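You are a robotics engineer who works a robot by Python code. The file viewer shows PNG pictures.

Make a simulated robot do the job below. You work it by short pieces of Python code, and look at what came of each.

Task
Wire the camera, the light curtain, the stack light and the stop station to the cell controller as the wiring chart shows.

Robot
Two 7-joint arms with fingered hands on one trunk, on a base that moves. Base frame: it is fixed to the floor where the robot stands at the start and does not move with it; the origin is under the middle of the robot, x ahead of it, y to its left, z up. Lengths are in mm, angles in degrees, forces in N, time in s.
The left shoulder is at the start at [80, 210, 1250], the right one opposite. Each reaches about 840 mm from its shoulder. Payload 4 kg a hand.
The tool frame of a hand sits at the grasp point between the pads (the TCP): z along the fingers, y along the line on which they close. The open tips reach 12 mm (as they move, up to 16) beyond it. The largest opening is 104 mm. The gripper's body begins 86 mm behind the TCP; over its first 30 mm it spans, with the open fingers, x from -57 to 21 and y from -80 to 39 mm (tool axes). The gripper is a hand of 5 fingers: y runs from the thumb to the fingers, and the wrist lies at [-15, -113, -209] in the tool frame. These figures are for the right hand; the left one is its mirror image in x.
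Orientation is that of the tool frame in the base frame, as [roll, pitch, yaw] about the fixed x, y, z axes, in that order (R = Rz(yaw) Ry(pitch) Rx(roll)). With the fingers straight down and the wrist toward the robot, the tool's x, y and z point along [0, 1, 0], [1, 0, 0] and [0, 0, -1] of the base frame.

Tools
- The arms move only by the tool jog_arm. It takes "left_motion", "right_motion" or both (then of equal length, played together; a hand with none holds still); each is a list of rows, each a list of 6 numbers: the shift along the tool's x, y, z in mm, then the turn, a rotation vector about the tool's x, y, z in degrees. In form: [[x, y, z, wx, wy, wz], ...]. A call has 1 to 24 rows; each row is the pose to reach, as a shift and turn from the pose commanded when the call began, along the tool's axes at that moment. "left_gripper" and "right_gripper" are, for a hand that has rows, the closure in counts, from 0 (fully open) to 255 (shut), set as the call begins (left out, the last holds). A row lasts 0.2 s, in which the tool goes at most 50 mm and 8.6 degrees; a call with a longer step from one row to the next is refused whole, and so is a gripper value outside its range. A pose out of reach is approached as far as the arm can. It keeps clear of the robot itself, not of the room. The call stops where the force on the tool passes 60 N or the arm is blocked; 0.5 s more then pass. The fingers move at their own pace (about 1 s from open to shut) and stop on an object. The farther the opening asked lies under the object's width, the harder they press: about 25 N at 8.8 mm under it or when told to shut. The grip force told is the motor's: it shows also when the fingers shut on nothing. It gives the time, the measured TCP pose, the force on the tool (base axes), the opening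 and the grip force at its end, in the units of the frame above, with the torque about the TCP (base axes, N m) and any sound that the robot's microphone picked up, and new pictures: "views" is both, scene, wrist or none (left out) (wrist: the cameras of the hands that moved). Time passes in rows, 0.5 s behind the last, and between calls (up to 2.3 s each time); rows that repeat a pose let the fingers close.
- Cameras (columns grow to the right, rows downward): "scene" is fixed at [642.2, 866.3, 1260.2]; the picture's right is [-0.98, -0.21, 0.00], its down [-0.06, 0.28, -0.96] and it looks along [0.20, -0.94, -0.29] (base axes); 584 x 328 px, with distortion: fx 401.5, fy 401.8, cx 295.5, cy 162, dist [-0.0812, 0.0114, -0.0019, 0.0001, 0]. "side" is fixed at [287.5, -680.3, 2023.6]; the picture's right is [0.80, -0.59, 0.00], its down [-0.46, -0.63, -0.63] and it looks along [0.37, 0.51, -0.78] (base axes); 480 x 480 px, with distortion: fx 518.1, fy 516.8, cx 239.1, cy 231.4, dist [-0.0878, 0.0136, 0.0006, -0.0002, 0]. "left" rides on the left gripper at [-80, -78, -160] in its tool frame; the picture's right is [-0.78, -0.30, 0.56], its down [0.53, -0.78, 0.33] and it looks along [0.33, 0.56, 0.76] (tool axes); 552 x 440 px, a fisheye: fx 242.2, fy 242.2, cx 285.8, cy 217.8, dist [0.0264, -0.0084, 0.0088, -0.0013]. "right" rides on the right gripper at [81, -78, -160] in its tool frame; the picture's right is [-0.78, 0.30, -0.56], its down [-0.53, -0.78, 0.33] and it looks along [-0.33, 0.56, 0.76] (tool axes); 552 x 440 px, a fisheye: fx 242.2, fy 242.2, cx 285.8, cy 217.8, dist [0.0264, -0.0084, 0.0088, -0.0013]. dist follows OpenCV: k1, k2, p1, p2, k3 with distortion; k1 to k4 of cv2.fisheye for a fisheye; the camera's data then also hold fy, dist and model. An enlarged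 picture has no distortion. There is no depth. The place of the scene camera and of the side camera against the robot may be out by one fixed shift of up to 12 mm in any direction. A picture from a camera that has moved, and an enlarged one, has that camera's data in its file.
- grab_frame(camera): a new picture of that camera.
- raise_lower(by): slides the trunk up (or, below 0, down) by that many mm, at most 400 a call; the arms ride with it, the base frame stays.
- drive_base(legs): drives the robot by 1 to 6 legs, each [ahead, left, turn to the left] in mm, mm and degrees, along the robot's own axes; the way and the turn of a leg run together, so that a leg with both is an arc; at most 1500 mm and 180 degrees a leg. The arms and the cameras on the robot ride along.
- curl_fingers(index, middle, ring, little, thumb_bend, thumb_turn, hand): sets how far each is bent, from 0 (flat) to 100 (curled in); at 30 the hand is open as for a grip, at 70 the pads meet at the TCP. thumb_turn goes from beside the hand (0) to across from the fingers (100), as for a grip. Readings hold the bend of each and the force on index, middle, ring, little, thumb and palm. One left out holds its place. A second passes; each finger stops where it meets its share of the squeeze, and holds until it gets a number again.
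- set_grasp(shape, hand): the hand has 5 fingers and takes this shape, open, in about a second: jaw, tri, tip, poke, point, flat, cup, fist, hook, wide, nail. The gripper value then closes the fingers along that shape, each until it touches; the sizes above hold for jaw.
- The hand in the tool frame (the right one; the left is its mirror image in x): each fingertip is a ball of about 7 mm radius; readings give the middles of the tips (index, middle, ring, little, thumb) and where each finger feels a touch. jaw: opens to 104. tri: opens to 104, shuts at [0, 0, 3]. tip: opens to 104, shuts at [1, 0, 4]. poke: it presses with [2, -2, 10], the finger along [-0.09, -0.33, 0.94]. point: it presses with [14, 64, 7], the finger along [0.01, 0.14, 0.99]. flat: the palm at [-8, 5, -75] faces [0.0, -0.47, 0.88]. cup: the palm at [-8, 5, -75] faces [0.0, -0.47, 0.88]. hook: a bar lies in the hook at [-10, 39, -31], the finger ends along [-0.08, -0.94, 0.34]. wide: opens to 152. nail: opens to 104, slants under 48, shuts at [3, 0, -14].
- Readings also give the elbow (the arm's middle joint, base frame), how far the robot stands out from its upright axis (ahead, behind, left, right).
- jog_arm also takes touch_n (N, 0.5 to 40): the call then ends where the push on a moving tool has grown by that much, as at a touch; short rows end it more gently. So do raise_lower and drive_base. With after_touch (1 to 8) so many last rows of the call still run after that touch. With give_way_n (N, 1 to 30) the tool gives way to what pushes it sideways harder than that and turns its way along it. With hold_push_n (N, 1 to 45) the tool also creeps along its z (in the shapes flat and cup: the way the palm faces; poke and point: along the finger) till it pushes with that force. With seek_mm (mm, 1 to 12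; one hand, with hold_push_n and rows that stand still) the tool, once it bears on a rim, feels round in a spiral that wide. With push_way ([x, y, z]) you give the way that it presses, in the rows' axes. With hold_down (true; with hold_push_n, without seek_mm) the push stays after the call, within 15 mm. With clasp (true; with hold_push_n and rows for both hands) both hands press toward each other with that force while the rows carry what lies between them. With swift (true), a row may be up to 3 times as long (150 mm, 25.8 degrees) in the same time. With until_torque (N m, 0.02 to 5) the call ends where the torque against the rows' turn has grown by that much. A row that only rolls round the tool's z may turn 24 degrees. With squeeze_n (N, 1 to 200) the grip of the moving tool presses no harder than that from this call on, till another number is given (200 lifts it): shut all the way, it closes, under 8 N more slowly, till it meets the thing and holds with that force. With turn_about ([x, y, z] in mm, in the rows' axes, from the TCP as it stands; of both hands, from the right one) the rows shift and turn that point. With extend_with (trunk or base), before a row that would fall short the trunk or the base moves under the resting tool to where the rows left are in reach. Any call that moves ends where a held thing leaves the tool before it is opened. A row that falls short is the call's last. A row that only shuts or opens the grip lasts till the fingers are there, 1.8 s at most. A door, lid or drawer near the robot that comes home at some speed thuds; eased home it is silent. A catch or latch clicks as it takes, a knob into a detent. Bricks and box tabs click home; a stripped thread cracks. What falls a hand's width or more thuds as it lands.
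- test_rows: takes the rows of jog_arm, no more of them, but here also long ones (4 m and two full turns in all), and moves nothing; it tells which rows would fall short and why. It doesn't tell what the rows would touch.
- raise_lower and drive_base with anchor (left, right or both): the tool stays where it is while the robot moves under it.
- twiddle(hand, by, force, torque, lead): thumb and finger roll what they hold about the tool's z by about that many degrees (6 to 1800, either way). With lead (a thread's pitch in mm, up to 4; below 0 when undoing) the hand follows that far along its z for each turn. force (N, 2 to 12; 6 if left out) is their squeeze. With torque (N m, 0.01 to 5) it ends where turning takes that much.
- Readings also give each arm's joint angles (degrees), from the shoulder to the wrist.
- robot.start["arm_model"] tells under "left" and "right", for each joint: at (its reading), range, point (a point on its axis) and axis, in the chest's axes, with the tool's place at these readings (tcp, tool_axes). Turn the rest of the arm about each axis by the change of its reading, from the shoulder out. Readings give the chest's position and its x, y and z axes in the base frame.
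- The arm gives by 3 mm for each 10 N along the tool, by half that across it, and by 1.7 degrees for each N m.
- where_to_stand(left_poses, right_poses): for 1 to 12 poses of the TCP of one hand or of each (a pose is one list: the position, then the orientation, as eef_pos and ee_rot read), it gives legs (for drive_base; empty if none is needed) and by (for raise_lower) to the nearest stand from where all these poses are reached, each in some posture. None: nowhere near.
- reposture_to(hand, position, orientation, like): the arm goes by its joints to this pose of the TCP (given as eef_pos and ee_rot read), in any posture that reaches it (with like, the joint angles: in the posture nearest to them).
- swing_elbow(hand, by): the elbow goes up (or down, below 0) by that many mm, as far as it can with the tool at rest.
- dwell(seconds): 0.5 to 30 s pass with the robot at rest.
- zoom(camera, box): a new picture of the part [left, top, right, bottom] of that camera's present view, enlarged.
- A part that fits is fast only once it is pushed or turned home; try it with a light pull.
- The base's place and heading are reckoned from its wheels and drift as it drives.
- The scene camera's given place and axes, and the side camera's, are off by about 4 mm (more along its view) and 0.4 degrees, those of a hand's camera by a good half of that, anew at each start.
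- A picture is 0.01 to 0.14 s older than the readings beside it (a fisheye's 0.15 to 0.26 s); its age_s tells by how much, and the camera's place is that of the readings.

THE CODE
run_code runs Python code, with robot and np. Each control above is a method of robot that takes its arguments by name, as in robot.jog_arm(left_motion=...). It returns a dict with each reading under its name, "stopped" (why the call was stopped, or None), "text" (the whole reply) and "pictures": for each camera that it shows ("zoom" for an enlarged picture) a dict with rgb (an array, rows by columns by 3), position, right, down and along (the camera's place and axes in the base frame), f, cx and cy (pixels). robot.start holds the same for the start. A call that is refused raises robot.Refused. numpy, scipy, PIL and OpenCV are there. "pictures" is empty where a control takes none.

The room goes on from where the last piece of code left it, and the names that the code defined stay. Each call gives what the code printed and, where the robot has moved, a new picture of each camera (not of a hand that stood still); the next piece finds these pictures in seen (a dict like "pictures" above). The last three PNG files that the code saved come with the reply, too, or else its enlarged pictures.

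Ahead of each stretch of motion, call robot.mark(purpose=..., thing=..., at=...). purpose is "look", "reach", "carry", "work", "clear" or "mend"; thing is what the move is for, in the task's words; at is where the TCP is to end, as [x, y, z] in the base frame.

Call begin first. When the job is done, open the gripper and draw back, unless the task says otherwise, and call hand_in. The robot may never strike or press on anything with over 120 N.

Request:
begin()

```text
The code runs in /workdir/runs/start0.
t: 0.0
left_eef_pos: [590.7, 49.8, 1222.5]
left_ee_rot: [-179.9, -0.1, 90.0]
left_contact_force: [-0.5, 0.1, -0.3]
left_ft_torque: [-0.02, -0.01, 0.01]
left_finger_gap: 103.7
left_grip_force: 0.1
left_shape: jaw
left_bend: [30.0, 30.0, 30.0, 30.0, 30.0, 97.0]
left_finger forces: [0.1, 0.0, 0.1, 0.0, 0.0, 0.1]
left_fingertips: [[-6.4, 58.4, 3.7], [10.4, 59.2, 3.8], [28.3, 59.9, 0.5], [43.8, 57.0, -18.8], [0.1, -59.4, 1.7]]
left_joint angles: [-36.0, 80.2, 24.9, 73.7, -40.2, -107.2, -4.6]
left_elbow: [312.3, 32.8, 1180.5]
right_eef_pos: [467.3, -342.3, 1224.6]
right_ee_rot: [-179.9, -0.1, 90.0]
right_contact_force: [-0.5, 0.2, 0.7]
right_ft_torque: [-0.01, 0.0, -0.01]
right_finger_gap: 103.4
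right_grip_force: 0.1
right_shape: jaw
right_bend: [30.0, 30.0, 30.0, 30.0, 30.0, 97.0]
right_finger forces: [0.0, 0.0, 0.0, 0.0, 0.0, 0.1]
right_fingertips: [[6.0, 58.7, 3.4], [-10.9, 58.2, 4.4], [-28.0, 59.2, -0.6], [-42.9, 57.5, -19.2], [0.3, -58.8, 2.2]]
right_joint angles: [55.7, 79.2, -31.2, 99.1, 62.3, -115.5, 18.5]
right_elbow: [235.3, -457.8, 1176.2]
trunk travel left (down, up): [-625.0, 215.0]
robot x, y, heading: [-2.5, 3.6, 0.0]
stands out: [666.0, 270.0, 298.0, 531.0]
chest position: [3.2, -1.9, 1249.6]
chest axes: [[1.0, 0.0, -0.0029], [0.0, 1.0, 0.0015], [0.0029, -0.0015, 1.0]]
at 0 s; pictures: scene, right, left, side
```

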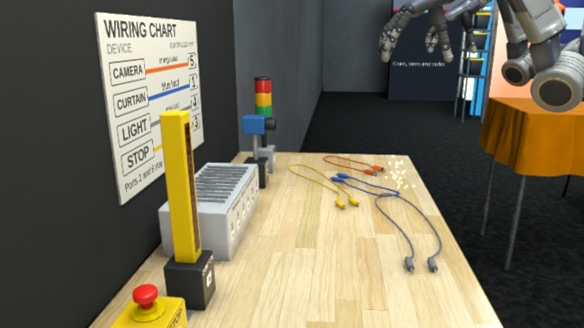

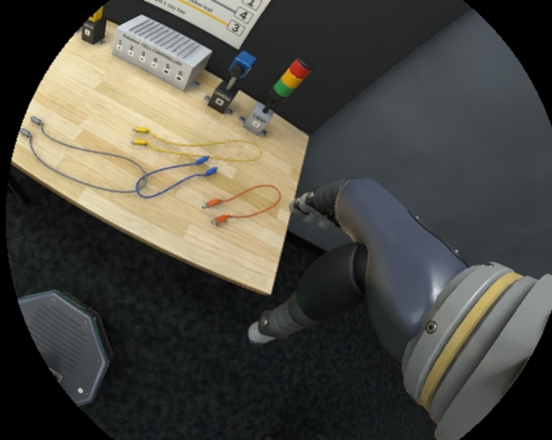

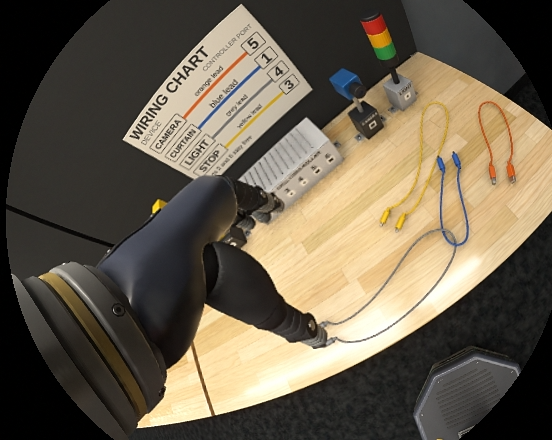

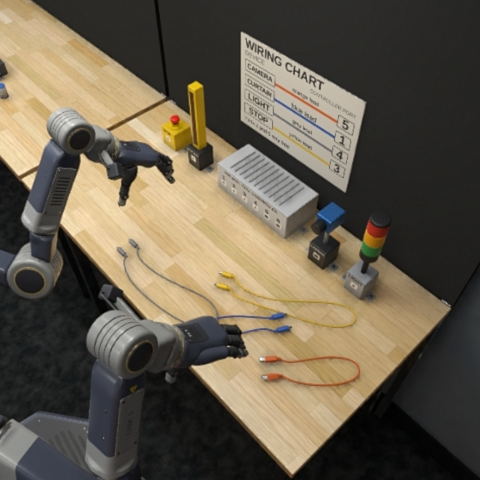

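```python
import json
from PIL import Image
print(robot.start.keys())
for k,v in robot.start['pictures'].items():
    print(k,{a:(b if a!='rgb' else b.shape) for a,b in v.items()})
print(robot.start['arm_model'])
z=robot.zoom(camera='side',box=[230,20,380,200]); 
print({a:(b if a!='rgb' else b.shape) for a,b in z['pictures']['zoom'].items()})
z=robot.zoom(camera='side',box=[200,130,330,260]); 
z=robot.zoom(camera='side',box=[290,190,410,310]); 
```

```text
dict_keys(['stopped', 'text', 't', 'left_eef_pos', 'left_ee_rot', 'left_contact_force', 'left_ft_torque', 'left_finger_gap', 'left_grip_force', 'left_shape', 'left_bend', 'left_finger forces', 'left_fingertips', 'left_joint angles', 'left_elbow', 'right_eef_pos', 'right_ee_rot', 'right_contact_force', 'right_ft_torque', 'right_finger_gap', 'right_grip_force', 'right_shape', 'right_bend', 'right_finger forces', 'right_fingertips', 'right_joint angles', 'right_elbow', 'trunk travel left (down, up)', 'robot x, y, heading', 'stands out', 'chest position', 'chest axes', 'pictures', 'arm_model'])
scene {'position': array([ 642.2,  866.3, 1260.2]), 'right': array([-0.9772, -0.2122,  0.    ]), 'down': array([-0.0615,  0.2832, -0.9571]), 'along': array([ 0.2031, -0.9353, -0.2898]), 'f': 401.5, 'cx': 295.5, 'cy': 162.0, 'fy': 401.8, 'dist': array([-0.0812,  0.0114, -0.0019,  0.0001,  0.    ]), 'model': 'radial', 'age_s': 0.12, 'rgb': (328, 584, 3)}
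right {'position': array([ 389.6, -261.1, 1384.5]), 'right': array([ 0.2959, -0.7771,  0.5555]), 'down': array([-0.7774, -0.5338, -0.3326]), 'along': array([ 0.555 , -0.3335, -0.7621]), 'f': 242.2, 'cx': 285.8, 'cy': 217.8, 'fy': 242.2, 'dist': array([ 0.0264, -0.0084,  0.0088, -0.0013]), 'model': 'fisheye', 'age_s': 0.194, 'rgb': (440, 552, 3)}
left {'position': array([ 513. ,  -29.7, 1380. ]), 'right': array([-0.2967, -0.776 , -0.5567]), 'down': array([-0.7771,  0.5349, -0.3315]), 'along': array([ 0.5551,  0.3342, -0.7617]), 'f': 242.2, 'cx': 285.8, 'cy': 217.8, 'fy': 242.2, 'dist': array([ 0.0264, -0.0084,  0.0088, -0.0013]), 'model': 'fisheye', 'age_s': 0.252, 'rgb': (440, 552, 3)}
side {'position': array([ 287.5, -680.3, 2023.6]), 'right': array([ 0.8042, -0.5943,  0.    ]), 'down': array([-0.4625, -0.6259, -0.628 ]), 'along': array([ 0.3732,  0.5051, -0.7782]), 'f': 518.1, 'cx': 239.1, 'cy': 231.4, 'fy': 516.8, 'dist': array([-0.0878,  0.0136,  0.0006, -0.0002,  0.    ]), 'model': 'radial', 'age_s': 0.127, 'rgb': (480, 480, 3)}
{'left': {'at': [-35.98, 80.16, 24.89, 73.71, -40.2, -107.18, -4.6], 'range': [[-107.0, 107.0], [-66.0, 124.0], [-147.0, 147.0], [2.0, 147.0], [-164.0, 164.0], [-115.0, 115.0], [-172.0, 172.0]], 'point': [[76.2, 211.9, 70.0], [76.4, 211.8, 0.0], [148.2, 159.7, -15.1], [308.4, 33.1, -68.2], [350.7, 53.1, 17.9], [468.9, 69.1, 183.5], [511.3, 69.0, 127.8]], 'axis': [[-0.0029, 0.0015, 1.0], [-0.5875, -0.8092, -0.0005], [-0.7978, 0.5791, 0.1678], [-0.4759, -0.7757, 0.4144], [-0.5791, -0.0782, -0.8115], [0.0638, -0.9967, 0.0506], [-0.6055, 0.0016, 0.7958]], 'slides': [False, False, False, False, False, False, False], 'tcp': [583.3, 53.7, -25.2], 'tool_axes': [[0.0, 1.0, -0.002], [1.0, 0.0, 0.0046], [0.0046, -0.002, -1.0]]}, 'right': {'at': [55.74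, 79.2, -31.19, 99.14, 62.25, -115.46, 18.47], 'range': [[-107.0, 107.0], [-66.0, 124.0], [-147.0, 147.0], [2.0, 147.0], [-164.0, 164.0], [-115.0, 115.0], [-172.0, 172.0]], 'point': [[76.2, -208.1, 70.6], [76.4, -208.2, 0.6], [126.3, -281.3, -16.0], [232.2, -455.0, -71.6], [260.1, -411.9, 12.0], [346.0, -353.3, 187.4], [388.4, -353.4, 131.7]], 'axis': [[0.0029, -0.0015, -1.0], [-0.8265, -0.5629, -0.0015], [0.5535, -0.8121, -0.1846], [-0.6538, -0.561, 0.5077], [0.4214, 0.2873, 0.8601], [0.2518, -0.9483, 0.1934], [0.6054, -0.0016, -0.7959]], 'slides': [False, False, False, False, False, False, False], 'tcp': [460.5, -338.7, -21.3], 'tool_axes': [[0.0003, 1.0, -0.0017], [1.0, -0.0003, 0.0046], [0.0046, -0.0017, -1.0]]}}
{'position': array([ 287.5, -680.3, 2023.6]), 'right': array([ 0.8042, -0.5943,  0.    ]), 'down': array([-0.4625, -0.6259, -0.628 ]), 'along': array([ 0.3732,  0.5051, -0.7782]), 'f': 1342.5, 'cx': 65.1, 'cy': 561.5, 'age_s': 0.127, 'rgb': (480, 480, 3)}
at 0 s; pictures: 002_zoom.png, 003_zoom.png, 004_zoom.png
```

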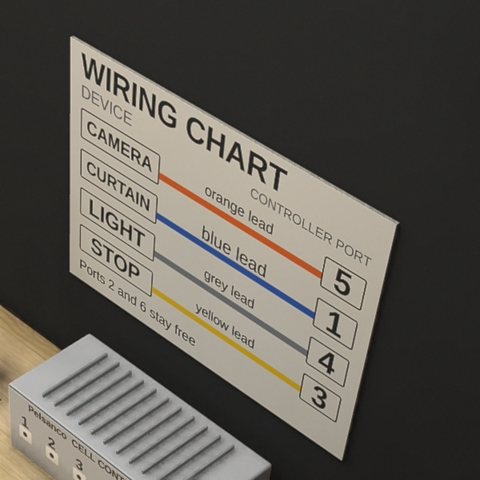

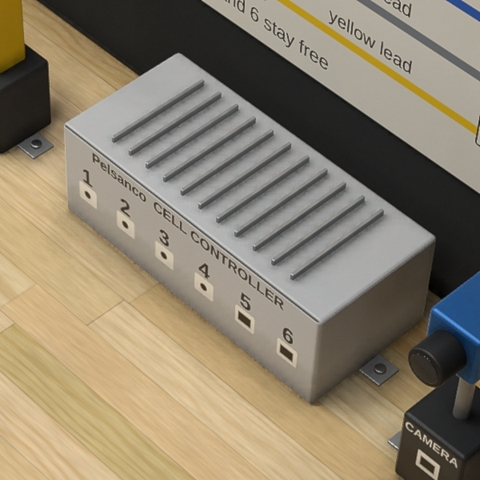

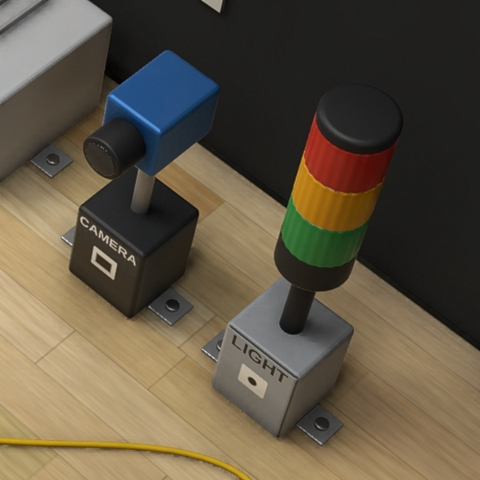

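```python
z=robot.zoom(camera='side',box=[105,225,165,285]); 
z=robot.zoom(camera='side',box=[200,255,300,355]); 
z=robot.zoom(camera='side',box=[245,335,305,395]); 
```

```text
at 0 s; pictures: 005_zoom.png, 006_zoom.png, 007_zoom.png
```

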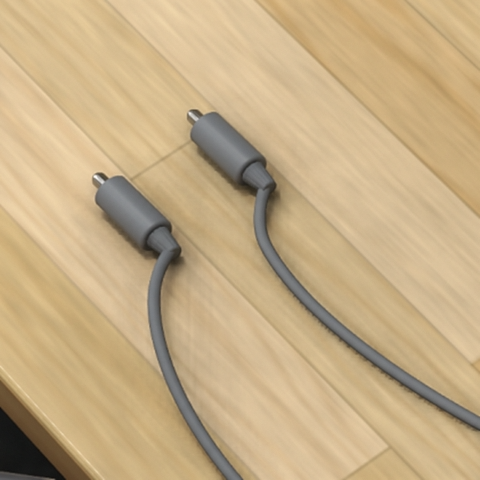

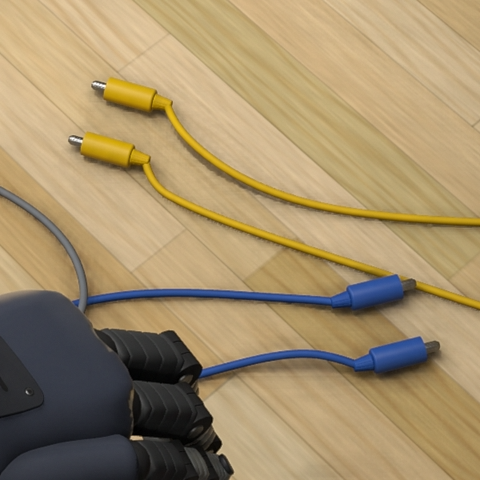

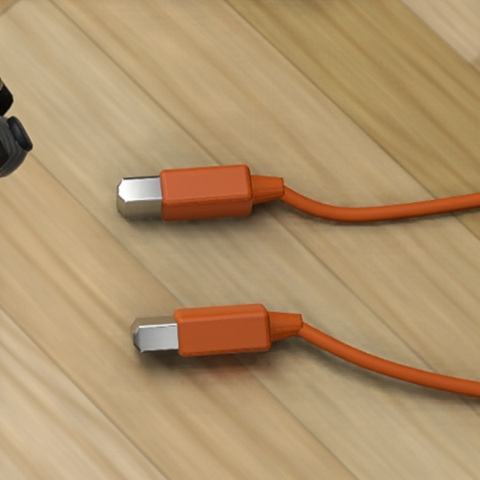

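```python
z=robot.zoom(camera='side',box=[150,100,230,180]); 
z=robot.zoom(camera='scene',box=[310,150,410,215]); 
z=robot.zoom(camera='scene',box=[380,235,460,285]); 
```

```text
at 0 s; pictures: 008_zoom.png, 009_zoom.png, 010_zoom.png
```

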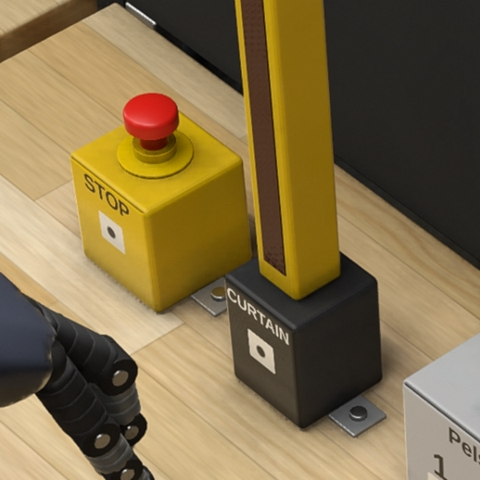

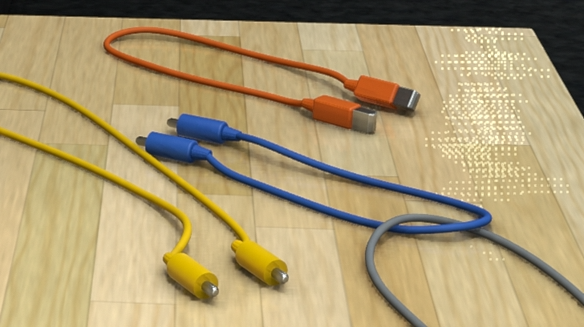

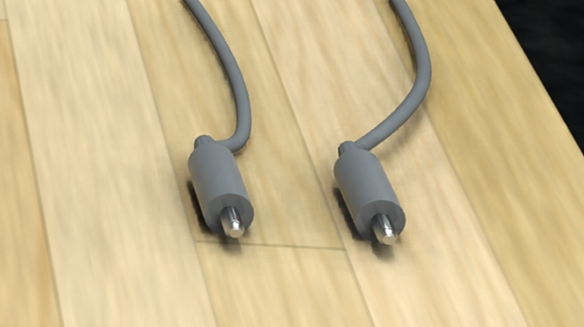

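```python
import cv2, os
from scipy.spatial.transform import Rotation as Rot
np.set_printoptions(precision=1,suppress=True,linewidth=150)
def camR(p): return np.array([p['right'],p['down'],p['along']]).T
def ray(p,u,v):
    K=np.array([[p['f'],0,p['cx']],[0,p.get('fy',p['f']),p['cy']],[0,0,1.]])
    pt=np.array([[[u,v]]],float)
    m=p.get('model')
    if m=='fisheye': x=cv2.fisheye.undistortPoints(pt,K,np.array(p['dist'],float)).ravel()
    elif m=='radial': x=cv2.undistortPoints(pt,K,np.array(p['dist'],float)).ravel()
    else: x=np.array([(u-p['cx'])/p['f'],(v-p['cy'])/p['f']])
    d=camR(p)@np.array([x[0],x[1],1.]); return np.array(p['position'],float),d/np.linalg.norm(d)
def proj(p,P):
    P=np.atleast_2d(np.array(P,float)); Q=(P-p['position'])@camR(p)
    K=np.array([[p['f'],0,p['cx']],[0,p.get('fy',p['f']),p['cy']],[0,0,1.]])
    m=p.get('model')
    if m=='fisheye': return cv2.fisheye.projectPoints(Q[None],np.zeros(3),np.zeros(3),K,np.array(p['dist'],float))[0].reshape(-1,2)
    d=np.array(p['dist'],float) if m=='radial' else np.zeros(5)
    return cv2.projectPoints(Q,np.zeros(3),np.zeros(3),K,d)[0].reshape(-1,2)
def tri(*rs):
    A=np.zeros((3,3));b=np.zeros(3)
    for o,d in rs:
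        M=np.eye(3)-np.outer(d,d);A+=M;b+=M@o
    P=np.linalg.solve(A,b)
    return P,np.array([np.linalg.norm(np.cross(P-o,d)) for o,d in rs])
def onplane(r,ax,val):
    o,d=r; return o+d*(val-o[ax])/d[ax]
Z={}
def zm(name,cam,box):
    z=robot.zoom(camera=cam,box=[float(b) for b in box])['pictures']['zoom']; Z[name]=z; return z
def zat(name,cam,P,half,pic=None):
    p=pic or seen_last[cam]
    u,v=proj(p,P)[0]; H,W=p['rgb'].shape[:2]
    hw=half*W/H
    return zm(name,cam,[u-hw,v-half,u+hw,v+half])
seen_last=dict(robot.start['pictures'])
def grid(z,fn,scale=2,step=40,pts=None):
    im=cv2.resize(z['rgb'],None,fx=scale,fy=scale,interpolation=cv2.INTER_CUBIC).copy()
    H,W=z['rgb'].shape[:2]
    for x in range(0,W,step):
        X=int((x+.5)*scale-.5); cv2.line(im,(X,0),(X,8),(255,0,255),1); cv2.putText(im,str(x),(X+1,20),0,0.4,(255,0,255),1)
    for y in range(0,H,step):
        Y=int((y+.5)*scale-.5); cv2.line(im,(0,Y),(8,Y),(255,0,255),1); cv2.putText(im,str(y),(10,Y+4),0,0.4,(255,0,255),1)
    if pts is not None:
        for u,v in proj(z,pts):
            cv2.drawMarker(im,(int(round((u+.5)*scale-.5)),int(round((v+.5)*scale-.5))),(0,255,0),cv2.MARKER_CROSS,9,1)
    Image.fromarray(im).save(fn)
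zm('s_ports','side',[212,165,292,245])
zm('r_ports','right',[105,15,205,95])
zm('l_ports','left',[255,130,355,210])
```

```text
at 0 s; pictures: 011_zoom.png, 012_zoom.png, 013_zoom.png
```

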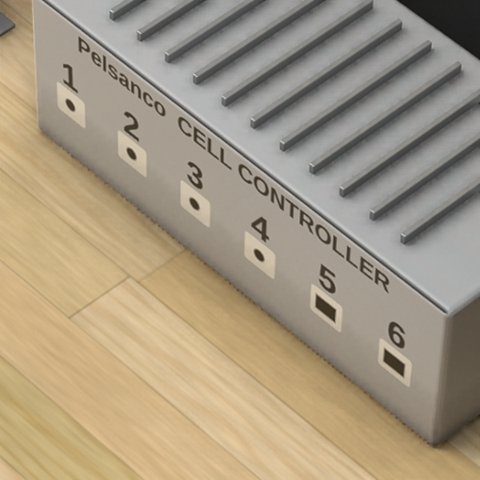

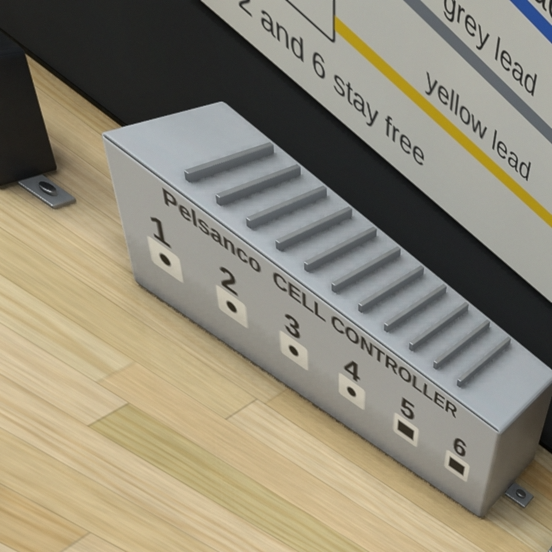

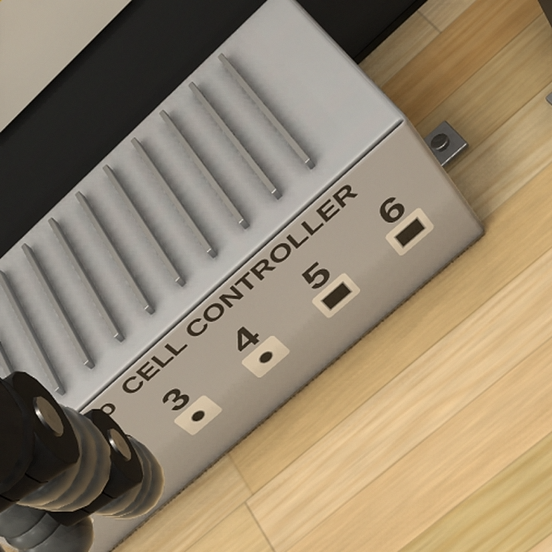

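```python
def blob(z,u,v,r=9,dark=True):
    g=z['rgb'].astype(float).mean(2)
    u=int(round(u));v=int(round(v))
    w=g[v-r:v+r+1,u-r:u+r+1]
    th=(w.min()+np.percentile(w,85))/2
    m=(w<th).astype(np.uint8)
    n,lab=cv2.connectedComponents(m)
    l=lab[r,r]
    if l==0: return None
    ys,xs=np.nonzero(lab==l)
    return xs.mean()+u-r,ys.mean()+v-r,len(xs)
obs={'s_ports':{1:(70,104),2:(131,153),3:(194,203),4:(259,255),5:(326,308),6:(394,363)},
'r_ports':{1:(165,259),2:(232,306),3:(293,350),4:(351,391),5:(405,429),6:(456,465)},
'l_ports':{3:(198,415),4:(265,356),5:(336,295),6:(410,232)}}
OB={}
for i in range(1,7):
    rs=[]
    for k in obs:
        if i in obs[k]:
            b=blob(Z[k],*obs[k][i],r=9 if i<5 else 18); rs.append(ray(Z[k],b[0],b[1])); OB.setdefault('p%d'%i,{})[k]=b[:2]
    print(i,*tri(*rs), tri(*rs[:2])[0], tri(*rs[1:])[0] if len(rs)>2 else '')
zm('r_cam','right',[205,75,285,145])
zm('l_cam','left',[350,70,430,145])
zm('s_cam','side',[300,225,385,310])
```

```text
1 [891.2 212.3 919.7] [1.5 1.5] [891.2 212.3 919.7] 
2 [895.9 167.9 919.8] [1.2 1.2] [895.9 167.9 919.8] 
3 [910.4 134.4 907.7] [2.5 3.6 2.7] [900.9 123.7 919.5] [920.8 140.  898.6]
4 [915.9  89.7 907. ] [2.6 3.5 2.8] [905.9  79.5 919.3] [925.8  94.1 898.7]
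5 [921.3  44.9 906.5] [2.8 3.4 2.7] [911.4  35.7 918.5] [930.5  48.2 899. ]
6 [926.7  -0.2 906. ] [2.9 3.2 2.6] [917.1  -8.1 917.4] [935.2   2.2 899.4]
at 0 s; pictures: 014_zoom.png, 015_zoom.png, 016_zoom.png
```

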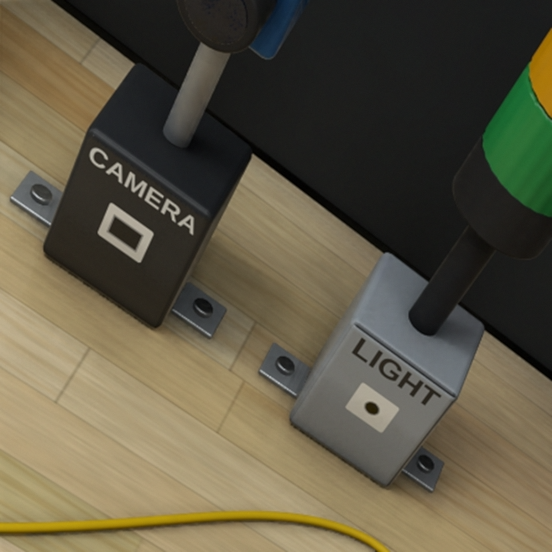

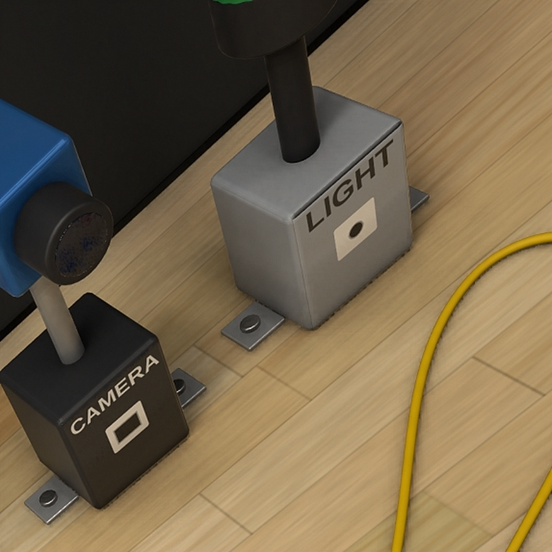

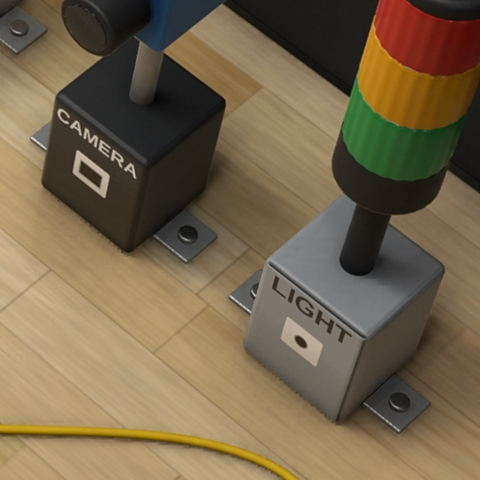

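```python
zm('r_stop','right',[50,0,120,60])
zm('c_stop','scene',[100,235,260,328])
zm('c_ports','scene',[150,155,310,265])
```

```text
at 0 s; pictures: 017_zoom.png, 018_zoom.png, 019_zoom.png
```

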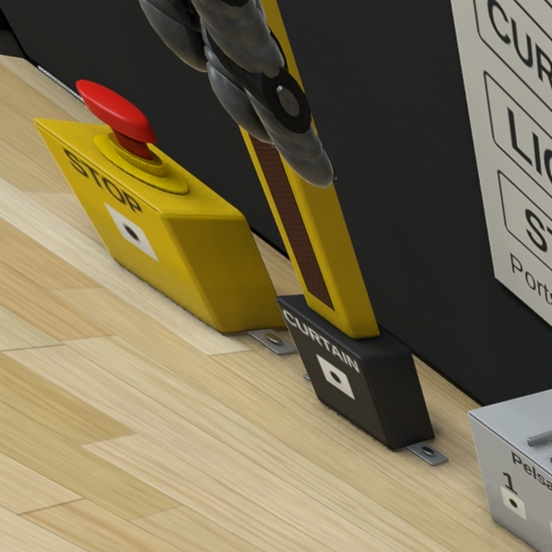

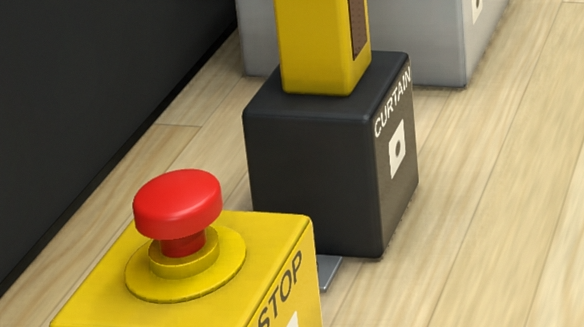

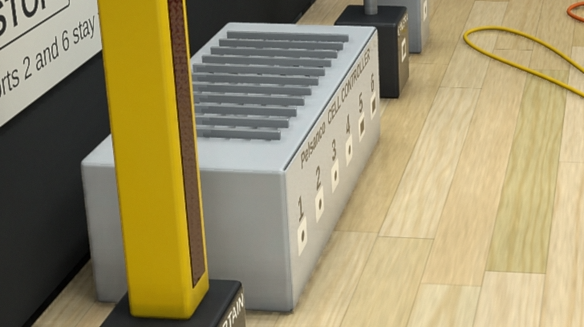

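```python
zm('r_plugs','right',[120,115,240,235])
zm('l_plugs','left',[370,130,530,250])
zm('r_grey','right',[10,100,60,150])
```

```text
at 0 s; pictures: 020_zoom.png, 021_zoom.png, 022_zoom.png
```

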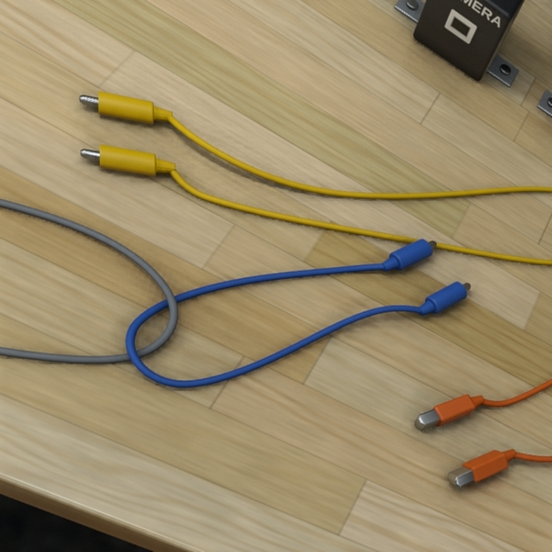

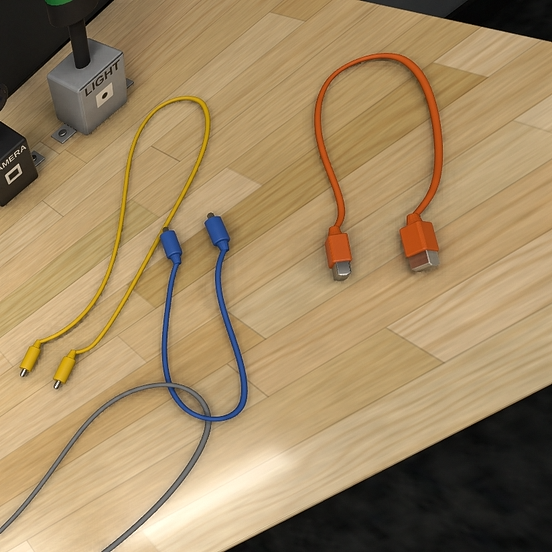

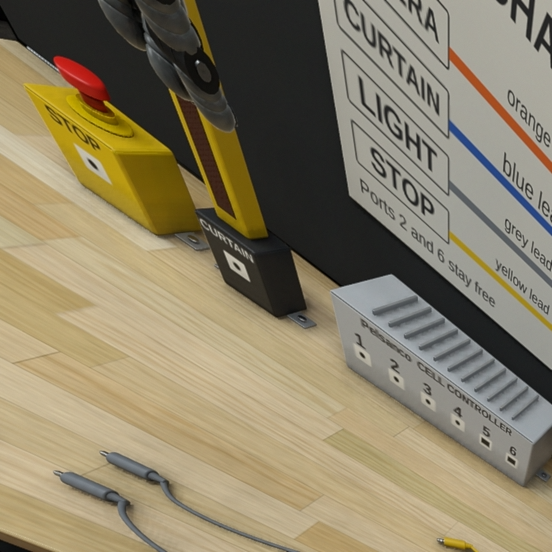

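```python
zm('r_cross','right',[130,168,160,202])
zm('l_cross','left',[432,220,472,256])
zm('c_cross','scene',[365,180,410,205])
```

```text
at 0 s; pictures: 023_zoom.png, 024_zoom.png, 025_zoom.png
```

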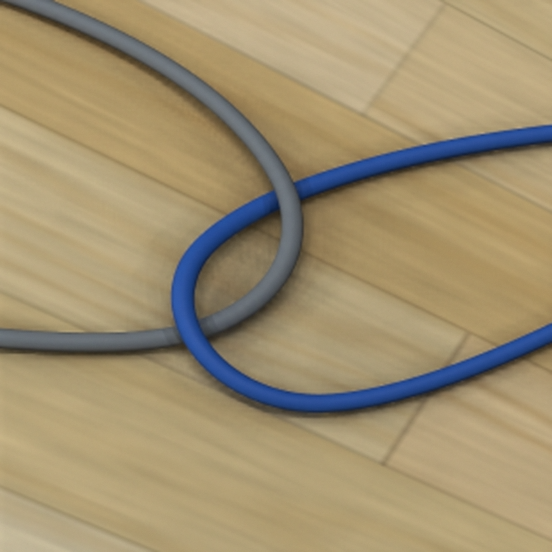

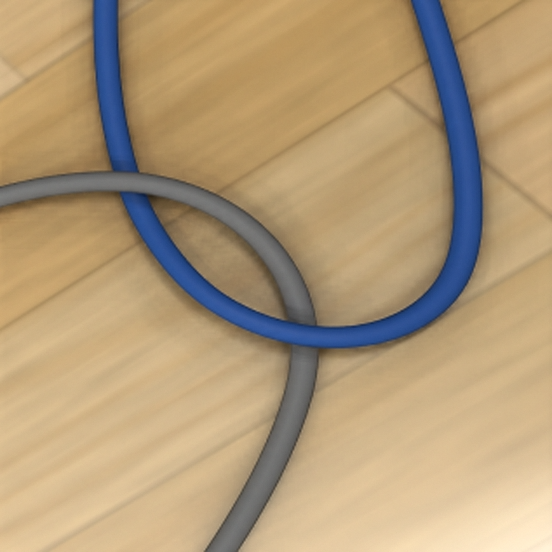

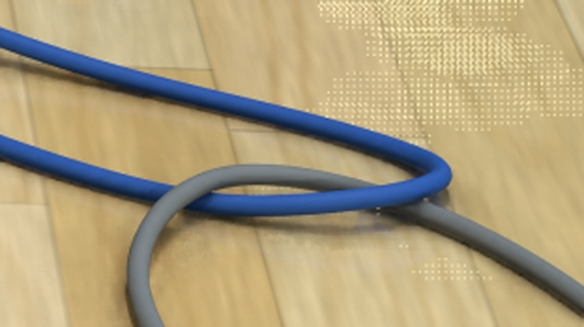

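```python
ZT=862.
def ortho(p,x0,x1,y0,y1,res,z=None):
    z=ZT if z is None else z
    xs=np.arange(x1,x0,-res); ys=np.arange(y1,y0,-res)
    X,Y=np.meshgrid(xs,ys,indexing='ij')
    P=np.stack([X.ravel(),Y.ravel(),np.full(X.size,z)],1)
    Q=(P-p['position'])@camR(p)
    if p.get('model') is None:
        uv=np.stack([Q[:,0]/Q[:,2]*p['f']+p['cx'],Q[:,1]/Q[:,2]*p['f']+p['cy']],1)
    else: uv=proj(p,P)
    uv[Q[:,2]<=0]=-100
    uv=uv.reshape(X.shape+(2,)).astype(np.float32)
    H,W=p['rgb'].shape[:2]
    m=(uv[...,0]>=1)&(uv[...,0]<W-2)&(uv[...,1]>=1)&(uv[...,1]<H-2)
    return cv2.remap(p['rgb'],uv[...,0],uv[...,1],cv2.INTER_CUBIC),m
# table height from some box feet
print(tri(ray(Z['s_cam'],131,250),ray(Z['r_cam'],155,326)))
print(tri(ray(Z['s_cam'],188,234),ray(Z['r_cam'],203,306),ray(Z['l_cam'],179,386)))
print(tri(ray(Z['r_cam'],286,365),ray(Z['l_cam'],249,323)))
print(tri(ray(Z['r_cam'],40,194),ray(Z['l_cam'],48,498)))
ims=[ortho(seen_last[c],400,1100,-500,600,2)[0] for c in ['side','scene','left','right']]
Image.fromarray(np.vstack([np.hstack(ims[:2]),np.hstack(ims[2:])])).save('o.png')
```

```text
(array([ 944.9, -173.5,  873.1]), array([1.9, 1.9]))
(array([ 977.2, -181.5,  870.5]), array([3.3, 3. , 1.8]))
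(array([ 991.1, -226.5,  864.3]), array([1.6, 1.6]))
(array([975.9, -97. , 864.5]), array([1.6, 1.6]))
at 0 s; pictures: o.png
```

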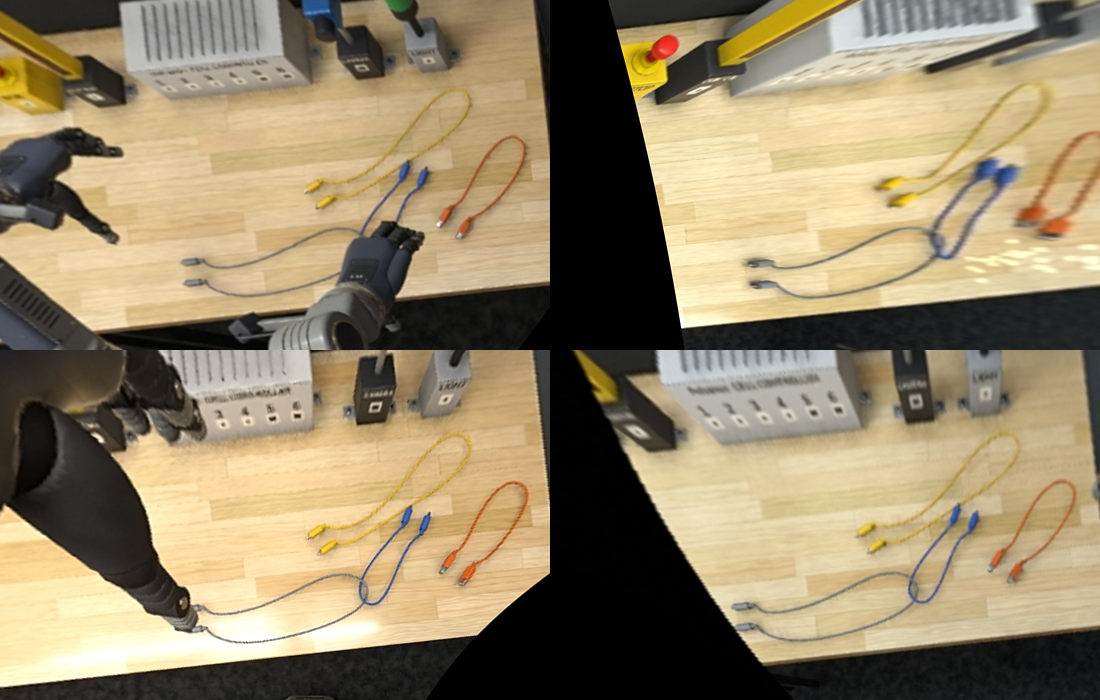

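```python
import time
X0,X1,Y0,Y1,RES=420,1000,-500,560,0.5
def mosaic(cam,pic,tile,z=None):
    H,W=pic['rgb'].shape[:2]
    out=None
    # bounding region in the picture
    g=np.array([[x,y,ZT] for x in np.linspace(X0,X1,30) for y in np.linspace(Y0,Y1,50)])
    Q=(g-pic['position'])@camR(pic); g=g[Q[:,2]>0.3*np.linalg.norm(Q,axis=1)]
    uv=proj(pic,g); uv=uv[(uv[:,0]>0)&(uv[:,0]<W)&(uv[:,1]>0)&(uv[:,1]<H)]
    tw=tile; th=tile*(H/W if cam=='scene' else 1)
    cells=sorted(set((int(u//(tw*.85)),int(v//(th*.85))) for u,v in uv))
    tiles=[]
    for i,j in cells:
        l=min(max(i*tw*.85-tw*.07,0),W-tw); t=min(max(j*th*.85-th*.07,0),H-th)
        try: tiles.append(robot.zoom(camera=cam,box=[l,t,l+tw,t+th])['pictures']['zoom'])
        except robot.Refused as e: print(e)
    return tiles
t0=time.time()
TL={}
for c,t in [('side',110),('scene',120),('left',110),('right',110)]:
    TL[c]=mosaic(c,seen_last[c],t); print(c,len(TL[c]),time.time()-t0)
def mos(tiles,corr=None,z=None):
    out=None
    for p in sorted(tiles,key=lambda p:p['f']):
        if corr: p=corr(p)
        im,m=ortho(p,X0,X1,Y0,Y1,RES,z)
        if out is None: out=np.zeros_like(im);M=np.zeros(m.shape,bool)
        out[m]=im[m];M|=m
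    return out,M
MO={c:mos(TL[c]) for c in TL}
print(time.time()-t0)
Image.fromarray(MO['side'][0]).resize((1590,870)).save('o1.png')
Image.fromarray(MO['right'][0]).resize((1590,870)).save('o2.png')
Image.fromarray(MO['scene'][0]).resize((1590,870)).save('o3.png')
```

```text
side 17 15.97967529296875
scene 15 30.30734944343567
left 16 56.71171832084656
right 13 75.65722703933716
92.1451666355133
at 0 s; pictures: o1.png, o2.png, o3.png
```

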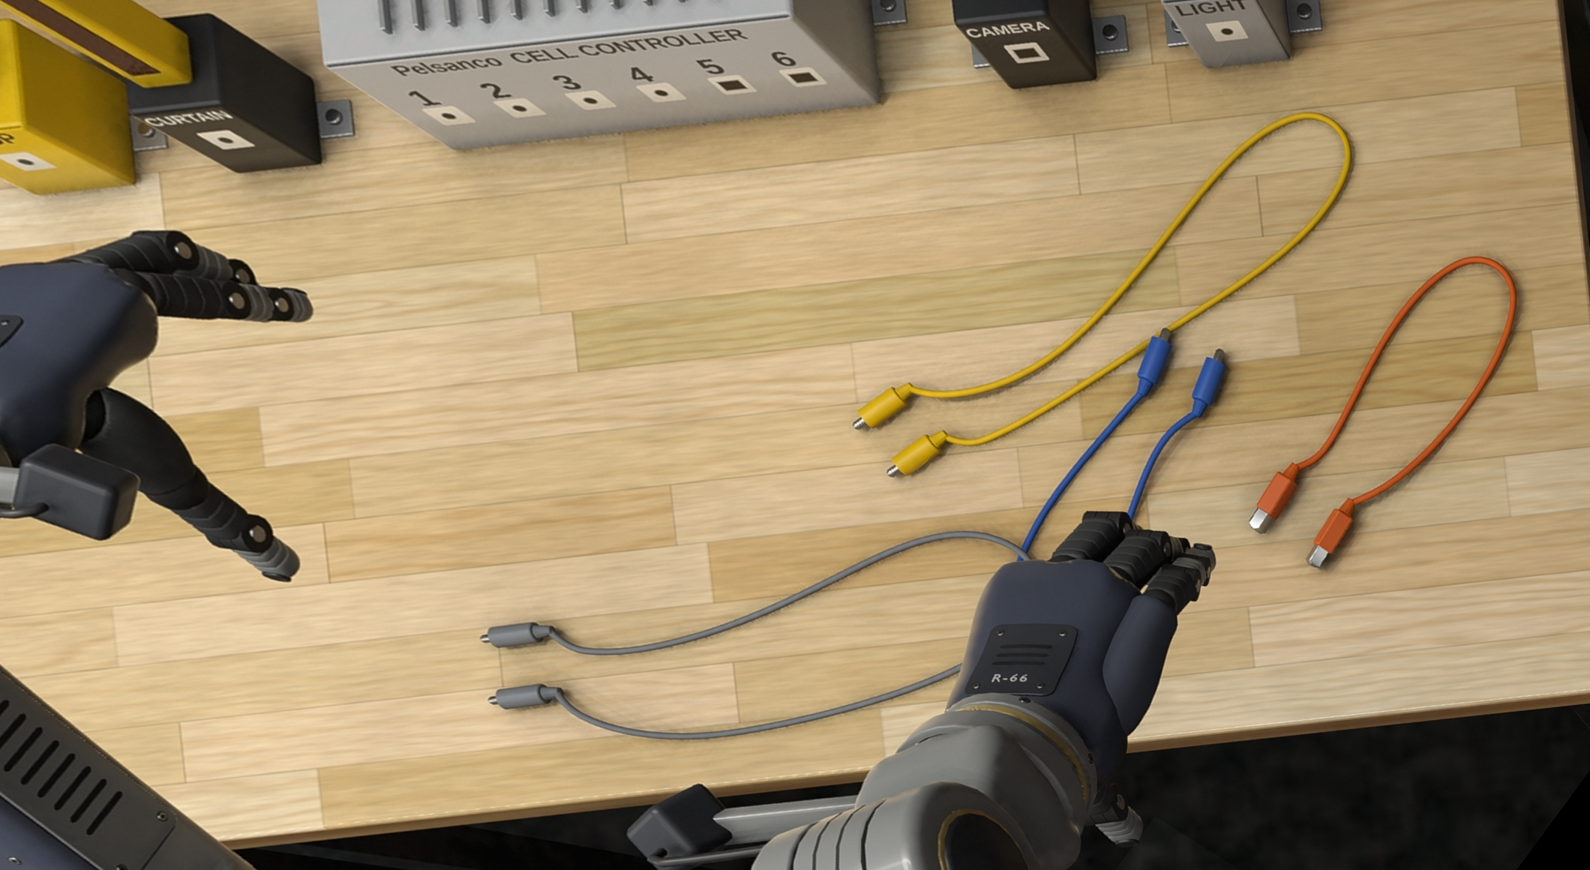

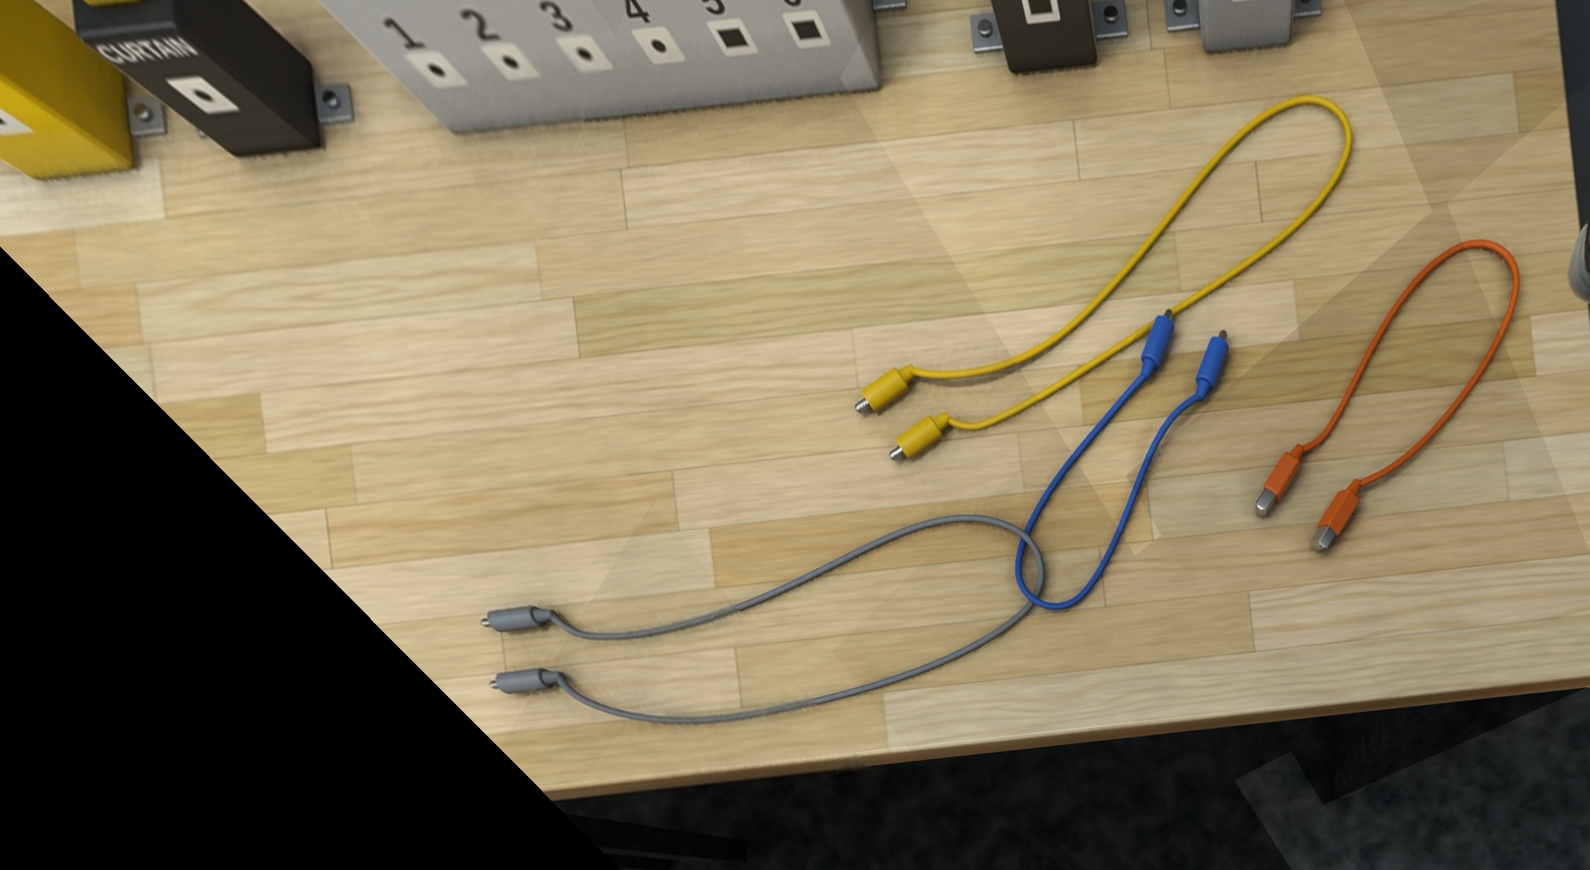

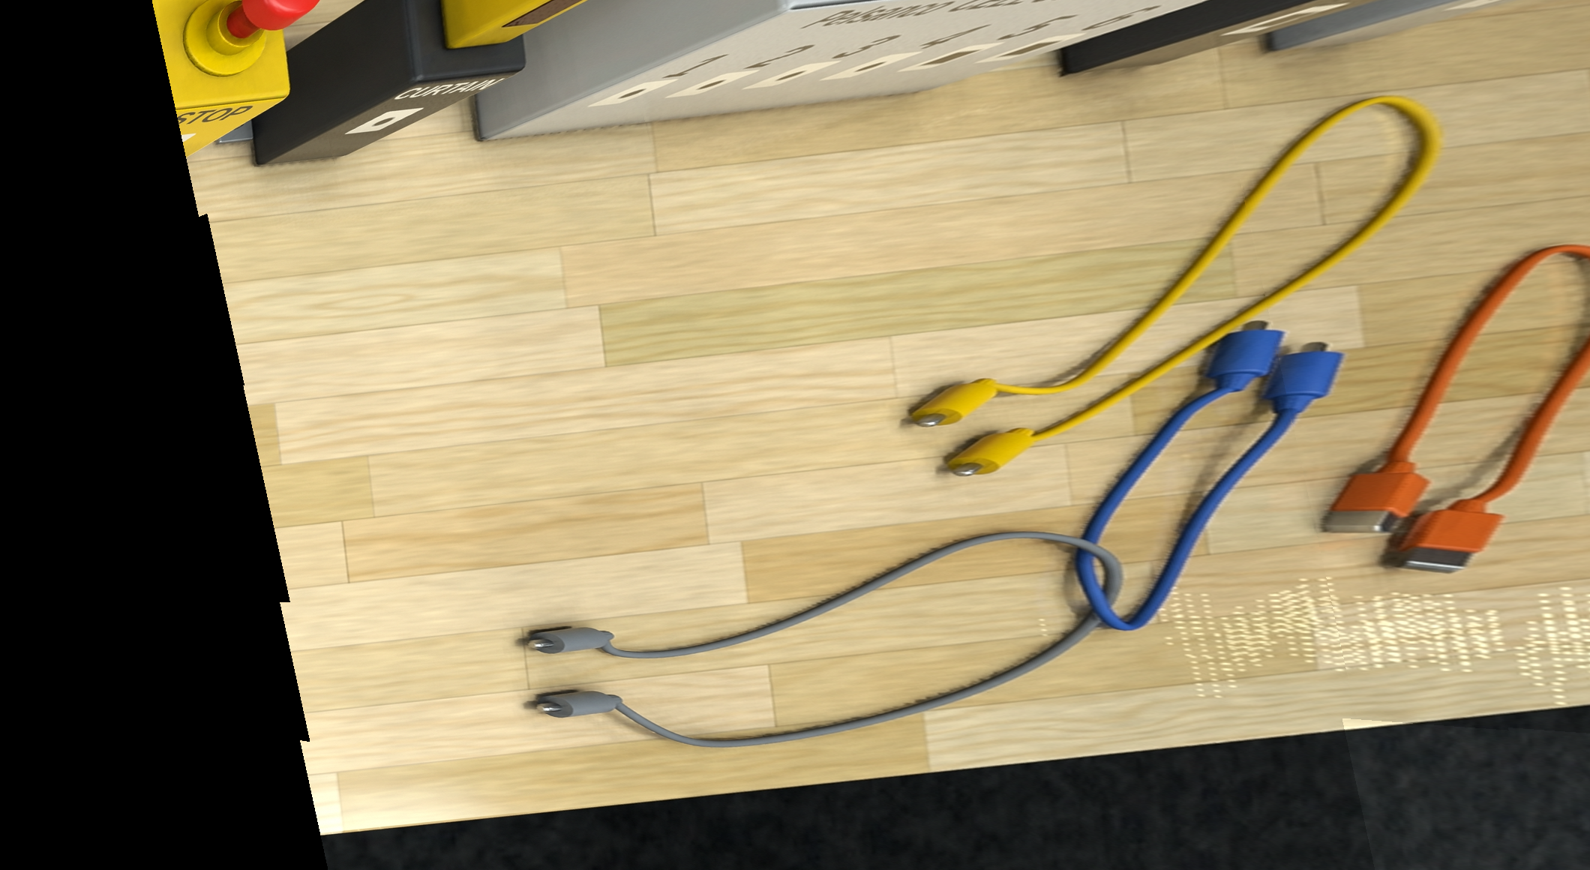

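```python
from scipy.optimize import least_squares
S=1060/0.5/1590
def px2w(u,v): return np.array([X1-v*RES,Y1-u*RES,ZT])
def w2px(P): return np.array([(Y1-P[1])/RES,(X1-P[0])/RES])
def hp(im):
    g=np.log(im.astype(np.float32).mean(2)+10)
    b=np.log(im[...,2].astype(np.float32)+10)
    g=(g+b)/2
    return cv2.GaussianBlur(g,(0,0),1.2)-cv2.GaussianBlur(g,(0,0),12)
def woodmask(im):
    h=cv2.cvtColor(im,cv2.COLOR_RGB2HSV)
    m=(h[...,0]>10)&(h[...,0]<32)&(h[...,1]>25)&(h[...,1]<150)&(h[...,2]>110)
    return m
J=[(628,165),(623,213),(537,283),(575,340),(1078,165),(1168,93),(1260,205),(1178,280),(1296,325),(853,370),(1081,410),(1020,478),(673,513),(710,572),(328,552),(352,488),(262,437),(735,692),(884,735),(1251,637),(1506,485),(1535,362),(1518,117),(162,200),(320,797),(183,752),(116,637),(150,385)]
ref=hp(MO['side'][0]); wm=woodmask(MO['side'][0])
Hs={'right':np.array([[1,0,2],[0,1,-15*S],[0,0,1.]]),'left':None,
 'scene':cv2.getPerspectiveTransform(np.float32([(623,183),(1296,297),(884,708),(326,523)])*S,np.float32([(650,176),(1358,287),(926,713),(343,522)])*S)}
Hs['left']=np.array([[1,0,10],[0,1,-25],[0,0,1.]])
TP={}
for c in ['right','left','scene']:
    w=cv2.warpPerspective(hp(MO[c][0]),np.linalg.inv(Hs[c]),ref.shape[::-1])
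    w=np.clip(w,-.12,.12)
    res=[]
    for k,(u,v) in enumerate(J):
        u=int(u*S);v=int(v*S);a,b=30,56;s=36
        if v-b-s<0 or u-a-s<0 or v+b+s>ref.shape[0] or u+a+s>ref.shape[1]: continue
        if wm[v-b:v+b+1,u-a:u+a+1].mean()<.9: continue
        t=np.clip(ref[v-b:v+b+1,u-a:u+a+1],-.12,.12)
        r=cv2.matchTemplate(w[v-b-s:v+b+s+1,u-a-s:u+a+s+1],t,cv2.TM_CCOEFF_NORMED)
        _,mx,_,(i,j)=cv2.minMaxLoc(r)
        if mx<.6 or not(0<i<2*s and 0<j<2*s): continue
        di=.5*(r[j,i-1]-r[j,i+1])/(r[j,i-1]-2*mx+r[j,i+1]); dj=.5*(r[j-1,i]-r[j+1,i])/(r[j-1,i]-2*mx+r[j+1,i])
        q=Hs[c]@np.array([u+i-s+di,v+j-s+dj,1]); q=q[:2]/q[2]
        TP.setdefault(k,{'side':px2w(u,v)})[c]=px2w(*q)
        res.append((k,round(mx,2),round(i-s+di,1),round(j-s+dj,1)))
    print(c,[(a,float(b),float(c_),float(d)) for a,b,c_,d in res])
```

```text
right [(0, 0.86, -2.0, 0.30000001192092896), (1, 0.98, -1.7000000476837158, 0.8999999761581421), (2, 0.98, -1.0, 1.0), (3, 0.99, -0.6000000238418579, 0.8999999761581421), (4, 0.96, -2.9000000953674316, 0.8999999761581421), (5, 0.94, -3.4000000953674316, 1.0), (6, 0.99, -3.200000047683716, 0.800000011920929), (7, 0.98, -2.9000000953674316, 0.8999999761581421), (8, 0.94, -2.799999952316284, 0.5), (9, 0.86, -3.5999999046325684, 0.30000001192092896), (11, 0.96, -0.6000000238418579, 0.20000000298023224), (12, 0.98, 0.30000001192092896, 0.6000000238418579), (13, 0.99, 0.699999988079071, 0.30000001192092896), (15, 0.99, 0.6000000238418579, 1.0), (16, 0.99, 0.10000000149011612, 1.2999999523162842), (17, 0.96, 0.800000011920929, -0.5), (19, 0.99, -1.7000000476837158, -0.8999999761581421), (20, 0.98, -4.300000190734863, -0.4000000059604645), (21, 0.97, -4.099999904632568, 0.20000000298023224), (22, 0.96, -4.599999904632568, 1.2999999523162842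)]
left [(0, 0.9, -13.800000190734863, 14.899999618530273), (1, 0.98, -13.600000381469727, 14.899999618530273), (2, 0.98, -13.199999809265137, 14.800000190734863), (3, 0.99, -13.199999809265137, 14.300000190734863), (4, 0.94, -14.600000381469727, 13.100000381469727), (5, 0.92, -15.100000381469727, 12.699999809265137), (6, 0.99, -14.100000381469727, 11.800000190734863), (7, 0.98, -12.699999809265137, 12.199999809265137), (8, 0.99, -13.199999809265137, 11.300000190734863), (9, 0.9, -2.5999999046325684, 12.100000381469727), (11, 0.85, -14.199999809265137, 12.199999809265137), (12, 0.99, -12.899999618530273, 13.300000190734863), (13, 0.99, -12.800000190734863, 13.0), (17, 0.66, -12.600000381469727, 13.899999618530273), (19, 0.99, -11.899999618530273, 11.100000381469727), (20, 0.93, -11.5, 9.899999618530273), (21, 0.95, -11.399999618530273, 9.800000190734863), (22, 0.99, -14.100000381469727, 11.0), (24, 0.62, -11.800000190734863, 12.300000190734863), (25, 0.74, -11.300000190734863, 14.100000381469727), (26, 0.99, -11.0, 14.800000190734863)]
scene [(0, 0.91, 1.399999976158142, -3.200000047683716), (1, 0.95, 1.600000023841858, -3.0999999046325684), (2, 0.98, 1.399999976158142, -2.0), (3, 0.99, 1.899999976158142, -1.2000000476837158), (4, 0.94, 3.5999999046325684, -1.7000000476837158), (6, 0.87, 4.199999809265137, 0.10000000149011612), (7, 0.89, 12.199999809265137, -0.8999999761581421), (8, 0.94, 1.5, 0.800000011920929), (9, 0.77, 24.799999237060547, -3.0), (11, 0.83, 0.30000001192092896, 1.0), (12, 0.99, 2.5999999046325684, -0.30000001192092896), (13, 0.98, 2.9000000953674316, -0.4000000059604645), (14, 0.88, 2.700000047683716, -0.6000000238418579), (15, 0.98, 2.0, -0.699999988079071), (17, 0.91, 3.0, -1.7999999523162842), (20, 0.7, -6.699999809265137, 1.100000023841858)]
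at 0 s; pictures: none, as the robot has not moved
```

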